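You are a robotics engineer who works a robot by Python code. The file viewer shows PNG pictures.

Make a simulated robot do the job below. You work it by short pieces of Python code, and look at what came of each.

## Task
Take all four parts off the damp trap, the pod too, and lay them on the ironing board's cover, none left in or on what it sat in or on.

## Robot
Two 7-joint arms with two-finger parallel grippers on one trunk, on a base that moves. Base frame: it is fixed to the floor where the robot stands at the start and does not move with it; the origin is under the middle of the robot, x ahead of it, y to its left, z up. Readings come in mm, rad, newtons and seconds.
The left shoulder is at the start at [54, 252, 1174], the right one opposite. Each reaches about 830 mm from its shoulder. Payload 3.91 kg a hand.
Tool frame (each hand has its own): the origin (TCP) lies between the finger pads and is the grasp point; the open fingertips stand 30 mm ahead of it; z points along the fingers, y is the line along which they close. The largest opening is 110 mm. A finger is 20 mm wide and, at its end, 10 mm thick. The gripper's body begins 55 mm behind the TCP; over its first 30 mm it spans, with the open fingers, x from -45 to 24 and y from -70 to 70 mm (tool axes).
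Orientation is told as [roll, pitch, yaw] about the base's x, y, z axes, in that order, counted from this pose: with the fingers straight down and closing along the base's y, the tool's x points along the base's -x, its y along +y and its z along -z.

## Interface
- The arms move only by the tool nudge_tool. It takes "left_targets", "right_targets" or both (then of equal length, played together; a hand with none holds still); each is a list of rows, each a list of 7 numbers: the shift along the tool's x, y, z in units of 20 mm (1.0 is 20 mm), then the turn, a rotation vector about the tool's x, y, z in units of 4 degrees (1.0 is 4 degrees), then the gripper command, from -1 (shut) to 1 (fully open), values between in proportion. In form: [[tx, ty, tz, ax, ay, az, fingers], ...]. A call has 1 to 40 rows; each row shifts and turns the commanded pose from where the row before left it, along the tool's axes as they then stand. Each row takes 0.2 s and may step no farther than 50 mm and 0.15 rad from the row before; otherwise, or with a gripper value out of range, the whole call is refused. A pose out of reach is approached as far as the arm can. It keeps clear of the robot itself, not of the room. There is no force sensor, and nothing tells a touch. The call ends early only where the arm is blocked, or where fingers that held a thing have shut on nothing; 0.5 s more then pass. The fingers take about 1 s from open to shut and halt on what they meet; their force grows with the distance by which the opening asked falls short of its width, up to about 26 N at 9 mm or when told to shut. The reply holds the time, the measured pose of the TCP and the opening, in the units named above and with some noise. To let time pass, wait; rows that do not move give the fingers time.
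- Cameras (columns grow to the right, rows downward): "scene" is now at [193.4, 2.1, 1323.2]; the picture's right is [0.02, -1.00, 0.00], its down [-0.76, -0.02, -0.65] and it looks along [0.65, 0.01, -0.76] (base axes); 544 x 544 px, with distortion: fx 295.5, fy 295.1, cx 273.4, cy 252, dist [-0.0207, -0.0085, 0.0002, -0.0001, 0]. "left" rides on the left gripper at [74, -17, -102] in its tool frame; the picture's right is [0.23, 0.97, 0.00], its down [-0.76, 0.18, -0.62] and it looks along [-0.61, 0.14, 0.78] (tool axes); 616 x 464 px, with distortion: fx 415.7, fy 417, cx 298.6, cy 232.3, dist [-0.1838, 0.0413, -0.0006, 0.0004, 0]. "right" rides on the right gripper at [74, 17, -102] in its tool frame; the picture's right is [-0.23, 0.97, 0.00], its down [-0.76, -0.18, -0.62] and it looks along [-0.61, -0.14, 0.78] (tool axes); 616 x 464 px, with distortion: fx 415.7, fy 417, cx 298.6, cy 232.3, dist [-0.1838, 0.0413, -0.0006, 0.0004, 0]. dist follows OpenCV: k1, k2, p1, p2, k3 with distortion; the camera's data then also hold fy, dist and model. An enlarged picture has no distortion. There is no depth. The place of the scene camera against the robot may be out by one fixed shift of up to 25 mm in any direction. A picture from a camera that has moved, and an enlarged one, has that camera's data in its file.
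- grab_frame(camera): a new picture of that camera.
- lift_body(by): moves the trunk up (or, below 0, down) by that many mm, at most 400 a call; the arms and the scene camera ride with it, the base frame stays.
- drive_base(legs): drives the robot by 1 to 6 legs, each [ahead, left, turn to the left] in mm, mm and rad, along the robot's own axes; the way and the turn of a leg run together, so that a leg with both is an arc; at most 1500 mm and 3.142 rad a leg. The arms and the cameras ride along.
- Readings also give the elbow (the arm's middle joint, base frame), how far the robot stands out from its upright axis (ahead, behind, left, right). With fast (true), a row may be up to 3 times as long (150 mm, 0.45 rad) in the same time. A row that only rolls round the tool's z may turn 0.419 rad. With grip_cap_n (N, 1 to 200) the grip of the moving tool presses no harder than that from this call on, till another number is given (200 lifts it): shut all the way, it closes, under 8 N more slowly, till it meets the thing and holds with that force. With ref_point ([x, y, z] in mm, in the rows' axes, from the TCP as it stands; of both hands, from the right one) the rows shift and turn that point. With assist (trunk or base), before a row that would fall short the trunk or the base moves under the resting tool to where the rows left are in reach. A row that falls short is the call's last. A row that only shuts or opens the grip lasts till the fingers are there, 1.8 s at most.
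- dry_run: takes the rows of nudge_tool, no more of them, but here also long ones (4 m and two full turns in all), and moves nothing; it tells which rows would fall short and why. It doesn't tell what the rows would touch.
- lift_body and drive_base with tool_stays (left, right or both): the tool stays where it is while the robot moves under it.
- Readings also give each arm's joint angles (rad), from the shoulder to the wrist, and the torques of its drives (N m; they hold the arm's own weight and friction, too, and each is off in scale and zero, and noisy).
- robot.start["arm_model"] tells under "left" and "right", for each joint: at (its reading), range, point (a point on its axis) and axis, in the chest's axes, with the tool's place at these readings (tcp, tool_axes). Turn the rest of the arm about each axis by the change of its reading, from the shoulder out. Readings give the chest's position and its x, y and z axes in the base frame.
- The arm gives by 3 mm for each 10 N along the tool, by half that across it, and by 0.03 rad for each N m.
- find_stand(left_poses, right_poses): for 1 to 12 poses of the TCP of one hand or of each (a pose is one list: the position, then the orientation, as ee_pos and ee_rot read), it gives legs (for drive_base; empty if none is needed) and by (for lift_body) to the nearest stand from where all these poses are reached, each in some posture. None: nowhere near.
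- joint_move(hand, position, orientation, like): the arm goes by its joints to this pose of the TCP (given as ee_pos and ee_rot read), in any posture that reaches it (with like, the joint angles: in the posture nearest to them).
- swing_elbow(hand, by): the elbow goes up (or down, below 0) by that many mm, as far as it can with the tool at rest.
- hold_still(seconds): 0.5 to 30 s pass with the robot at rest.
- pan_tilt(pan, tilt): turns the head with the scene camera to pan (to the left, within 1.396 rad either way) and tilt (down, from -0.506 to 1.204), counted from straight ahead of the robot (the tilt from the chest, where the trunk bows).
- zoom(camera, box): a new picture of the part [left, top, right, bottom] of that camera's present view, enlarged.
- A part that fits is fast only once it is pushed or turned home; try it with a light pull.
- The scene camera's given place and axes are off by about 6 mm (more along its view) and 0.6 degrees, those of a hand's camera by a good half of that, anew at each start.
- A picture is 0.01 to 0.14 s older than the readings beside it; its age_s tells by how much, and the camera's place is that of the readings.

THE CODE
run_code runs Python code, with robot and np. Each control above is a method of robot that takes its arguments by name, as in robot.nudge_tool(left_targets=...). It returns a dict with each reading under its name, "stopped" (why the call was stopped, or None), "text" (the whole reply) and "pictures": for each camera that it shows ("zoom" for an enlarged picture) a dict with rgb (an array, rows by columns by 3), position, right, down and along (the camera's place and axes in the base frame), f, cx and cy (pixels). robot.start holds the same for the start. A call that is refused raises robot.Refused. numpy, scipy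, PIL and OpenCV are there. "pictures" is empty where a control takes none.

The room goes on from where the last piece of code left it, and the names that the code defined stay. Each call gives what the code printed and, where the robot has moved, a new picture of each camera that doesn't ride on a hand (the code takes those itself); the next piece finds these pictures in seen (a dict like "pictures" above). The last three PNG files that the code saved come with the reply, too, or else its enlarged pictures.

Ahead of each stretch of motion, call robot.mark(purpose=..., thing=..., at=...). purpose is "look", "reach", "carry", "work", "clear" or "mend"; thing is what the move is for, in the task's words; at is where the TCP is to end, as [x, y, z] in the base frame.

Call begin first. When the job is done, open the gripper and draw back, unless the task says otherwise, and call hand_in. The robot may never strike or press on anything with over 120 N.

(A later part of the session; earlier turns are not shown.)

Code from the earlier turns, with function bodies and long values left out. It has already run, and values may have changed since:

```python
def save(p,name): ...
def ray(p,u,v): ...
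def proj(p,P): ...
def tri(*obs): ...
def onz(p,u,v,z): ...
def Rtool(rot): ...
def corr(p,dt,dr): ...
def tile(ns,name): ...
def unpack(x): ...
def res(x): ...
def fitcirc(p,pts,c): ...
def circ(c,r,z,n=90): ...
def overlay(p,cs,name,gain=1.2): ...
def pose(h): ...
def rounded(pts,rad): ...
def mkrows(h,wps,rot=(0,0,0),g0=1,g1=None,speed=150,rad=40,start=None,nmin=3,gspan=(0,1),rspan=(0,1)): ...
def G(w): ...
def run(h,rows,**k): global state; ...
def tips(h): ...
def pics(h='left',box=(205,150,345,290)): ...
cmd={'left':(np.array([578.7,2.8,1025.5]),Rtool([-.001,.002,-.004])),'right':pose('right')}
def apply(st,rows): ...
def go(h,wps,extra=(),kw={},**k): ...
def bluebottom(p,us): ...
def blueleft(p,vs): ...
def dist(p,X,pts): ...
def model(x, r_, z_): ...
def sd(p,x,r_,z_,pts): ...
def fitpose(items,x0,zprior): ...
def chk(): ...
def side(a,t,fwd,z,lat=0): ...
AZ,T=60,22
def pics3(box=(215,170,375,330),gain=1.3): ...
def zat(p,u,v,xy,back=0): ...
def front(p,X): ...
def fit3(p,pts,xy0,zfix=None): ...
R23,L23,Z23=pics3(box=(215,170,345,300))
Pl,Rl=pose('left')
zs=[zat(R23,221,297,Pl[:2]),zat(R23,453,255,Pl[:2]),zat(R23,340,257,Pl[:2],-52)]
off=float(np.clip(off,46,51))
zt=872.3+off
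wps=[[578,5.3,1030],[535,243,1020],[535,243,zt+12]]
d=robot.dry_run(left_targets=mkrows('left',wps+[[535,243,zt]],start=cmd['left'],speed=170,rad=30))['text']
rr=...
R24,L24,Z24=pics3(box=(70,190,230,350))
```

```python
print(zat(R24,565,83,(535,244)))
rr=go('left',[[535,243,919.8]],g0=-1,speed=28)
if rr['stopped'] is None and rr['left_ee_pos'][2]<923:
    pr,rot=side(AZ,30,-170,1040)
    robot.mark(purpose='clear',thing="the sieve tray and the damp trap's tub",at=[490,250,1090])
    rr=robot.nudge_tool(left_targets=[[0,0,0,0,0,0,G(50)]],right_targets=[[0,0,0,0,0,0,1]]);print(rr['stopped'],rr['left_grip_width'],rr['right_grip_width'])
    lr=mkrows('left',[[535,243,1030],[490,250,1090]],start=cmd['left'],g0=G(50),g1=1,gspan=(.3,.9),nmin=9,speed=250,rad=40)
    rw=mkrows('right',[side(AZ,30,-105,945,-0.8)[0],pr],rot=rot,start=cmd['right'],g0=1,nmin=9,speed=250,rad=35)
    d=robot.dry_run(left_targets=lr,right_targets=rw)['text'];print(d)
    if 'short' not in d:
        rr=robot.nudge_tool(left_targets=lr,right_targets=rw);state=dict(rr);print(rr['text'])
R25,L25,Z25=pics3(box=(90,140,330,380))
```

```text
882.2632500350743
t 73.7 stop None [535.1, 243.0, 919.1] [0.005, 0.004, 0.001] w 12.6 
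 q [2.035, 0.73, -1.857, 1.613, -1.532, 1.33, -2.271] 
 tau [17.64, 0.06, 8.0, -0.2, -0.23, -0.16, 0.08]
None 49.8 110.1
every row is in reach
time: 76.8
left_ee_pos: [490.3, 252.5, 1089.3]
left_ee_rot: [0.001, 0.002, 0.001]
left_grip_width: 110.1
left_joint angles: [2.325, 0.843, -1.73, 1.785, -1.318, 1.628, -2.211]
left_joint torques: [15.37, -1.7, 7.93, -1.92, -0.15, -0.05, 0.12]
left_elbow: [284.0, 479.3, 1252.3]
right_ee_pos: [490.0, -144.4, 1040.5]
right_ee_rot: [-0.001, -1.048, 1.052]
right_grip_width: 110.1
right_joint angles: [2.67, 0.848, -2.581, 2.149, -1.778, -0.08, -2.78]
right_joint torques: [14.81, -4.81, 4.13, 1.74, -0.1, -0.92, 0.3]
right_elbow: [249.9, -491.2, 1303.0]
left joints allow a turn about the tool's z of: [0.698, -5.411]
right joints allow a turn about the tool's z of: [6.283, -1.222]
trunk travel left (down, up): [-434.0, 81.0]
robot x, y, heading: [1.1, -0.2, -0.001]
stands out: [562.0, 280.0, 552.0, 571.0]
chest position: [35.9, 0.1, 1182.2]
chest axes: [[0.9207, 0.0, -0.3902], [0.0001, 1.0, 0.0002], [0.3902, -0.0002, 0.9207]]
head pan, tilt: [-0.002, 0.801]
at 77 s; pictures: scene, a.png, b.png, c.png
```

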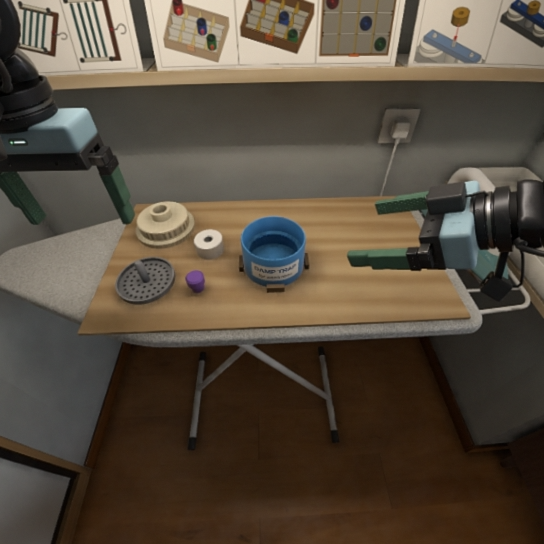

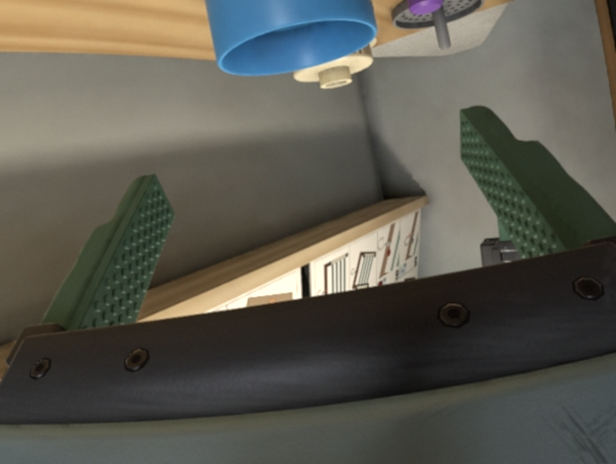

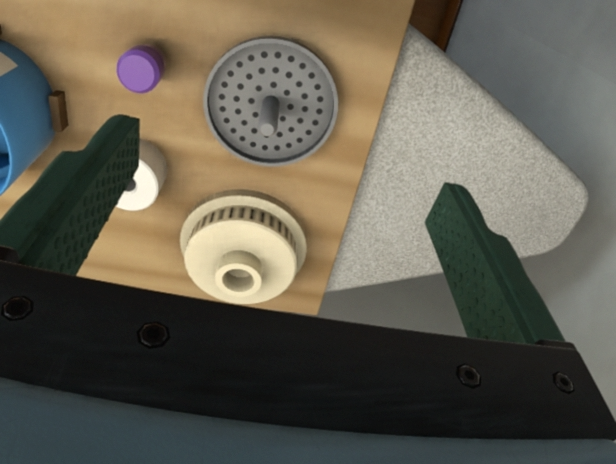

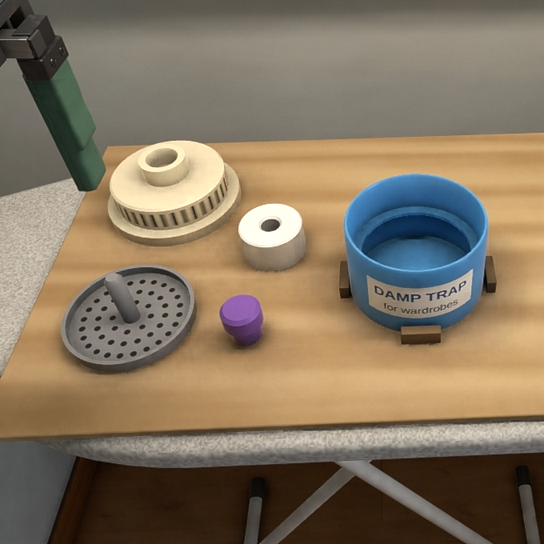

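Request:
hand_in()

```text
Handed in.
```

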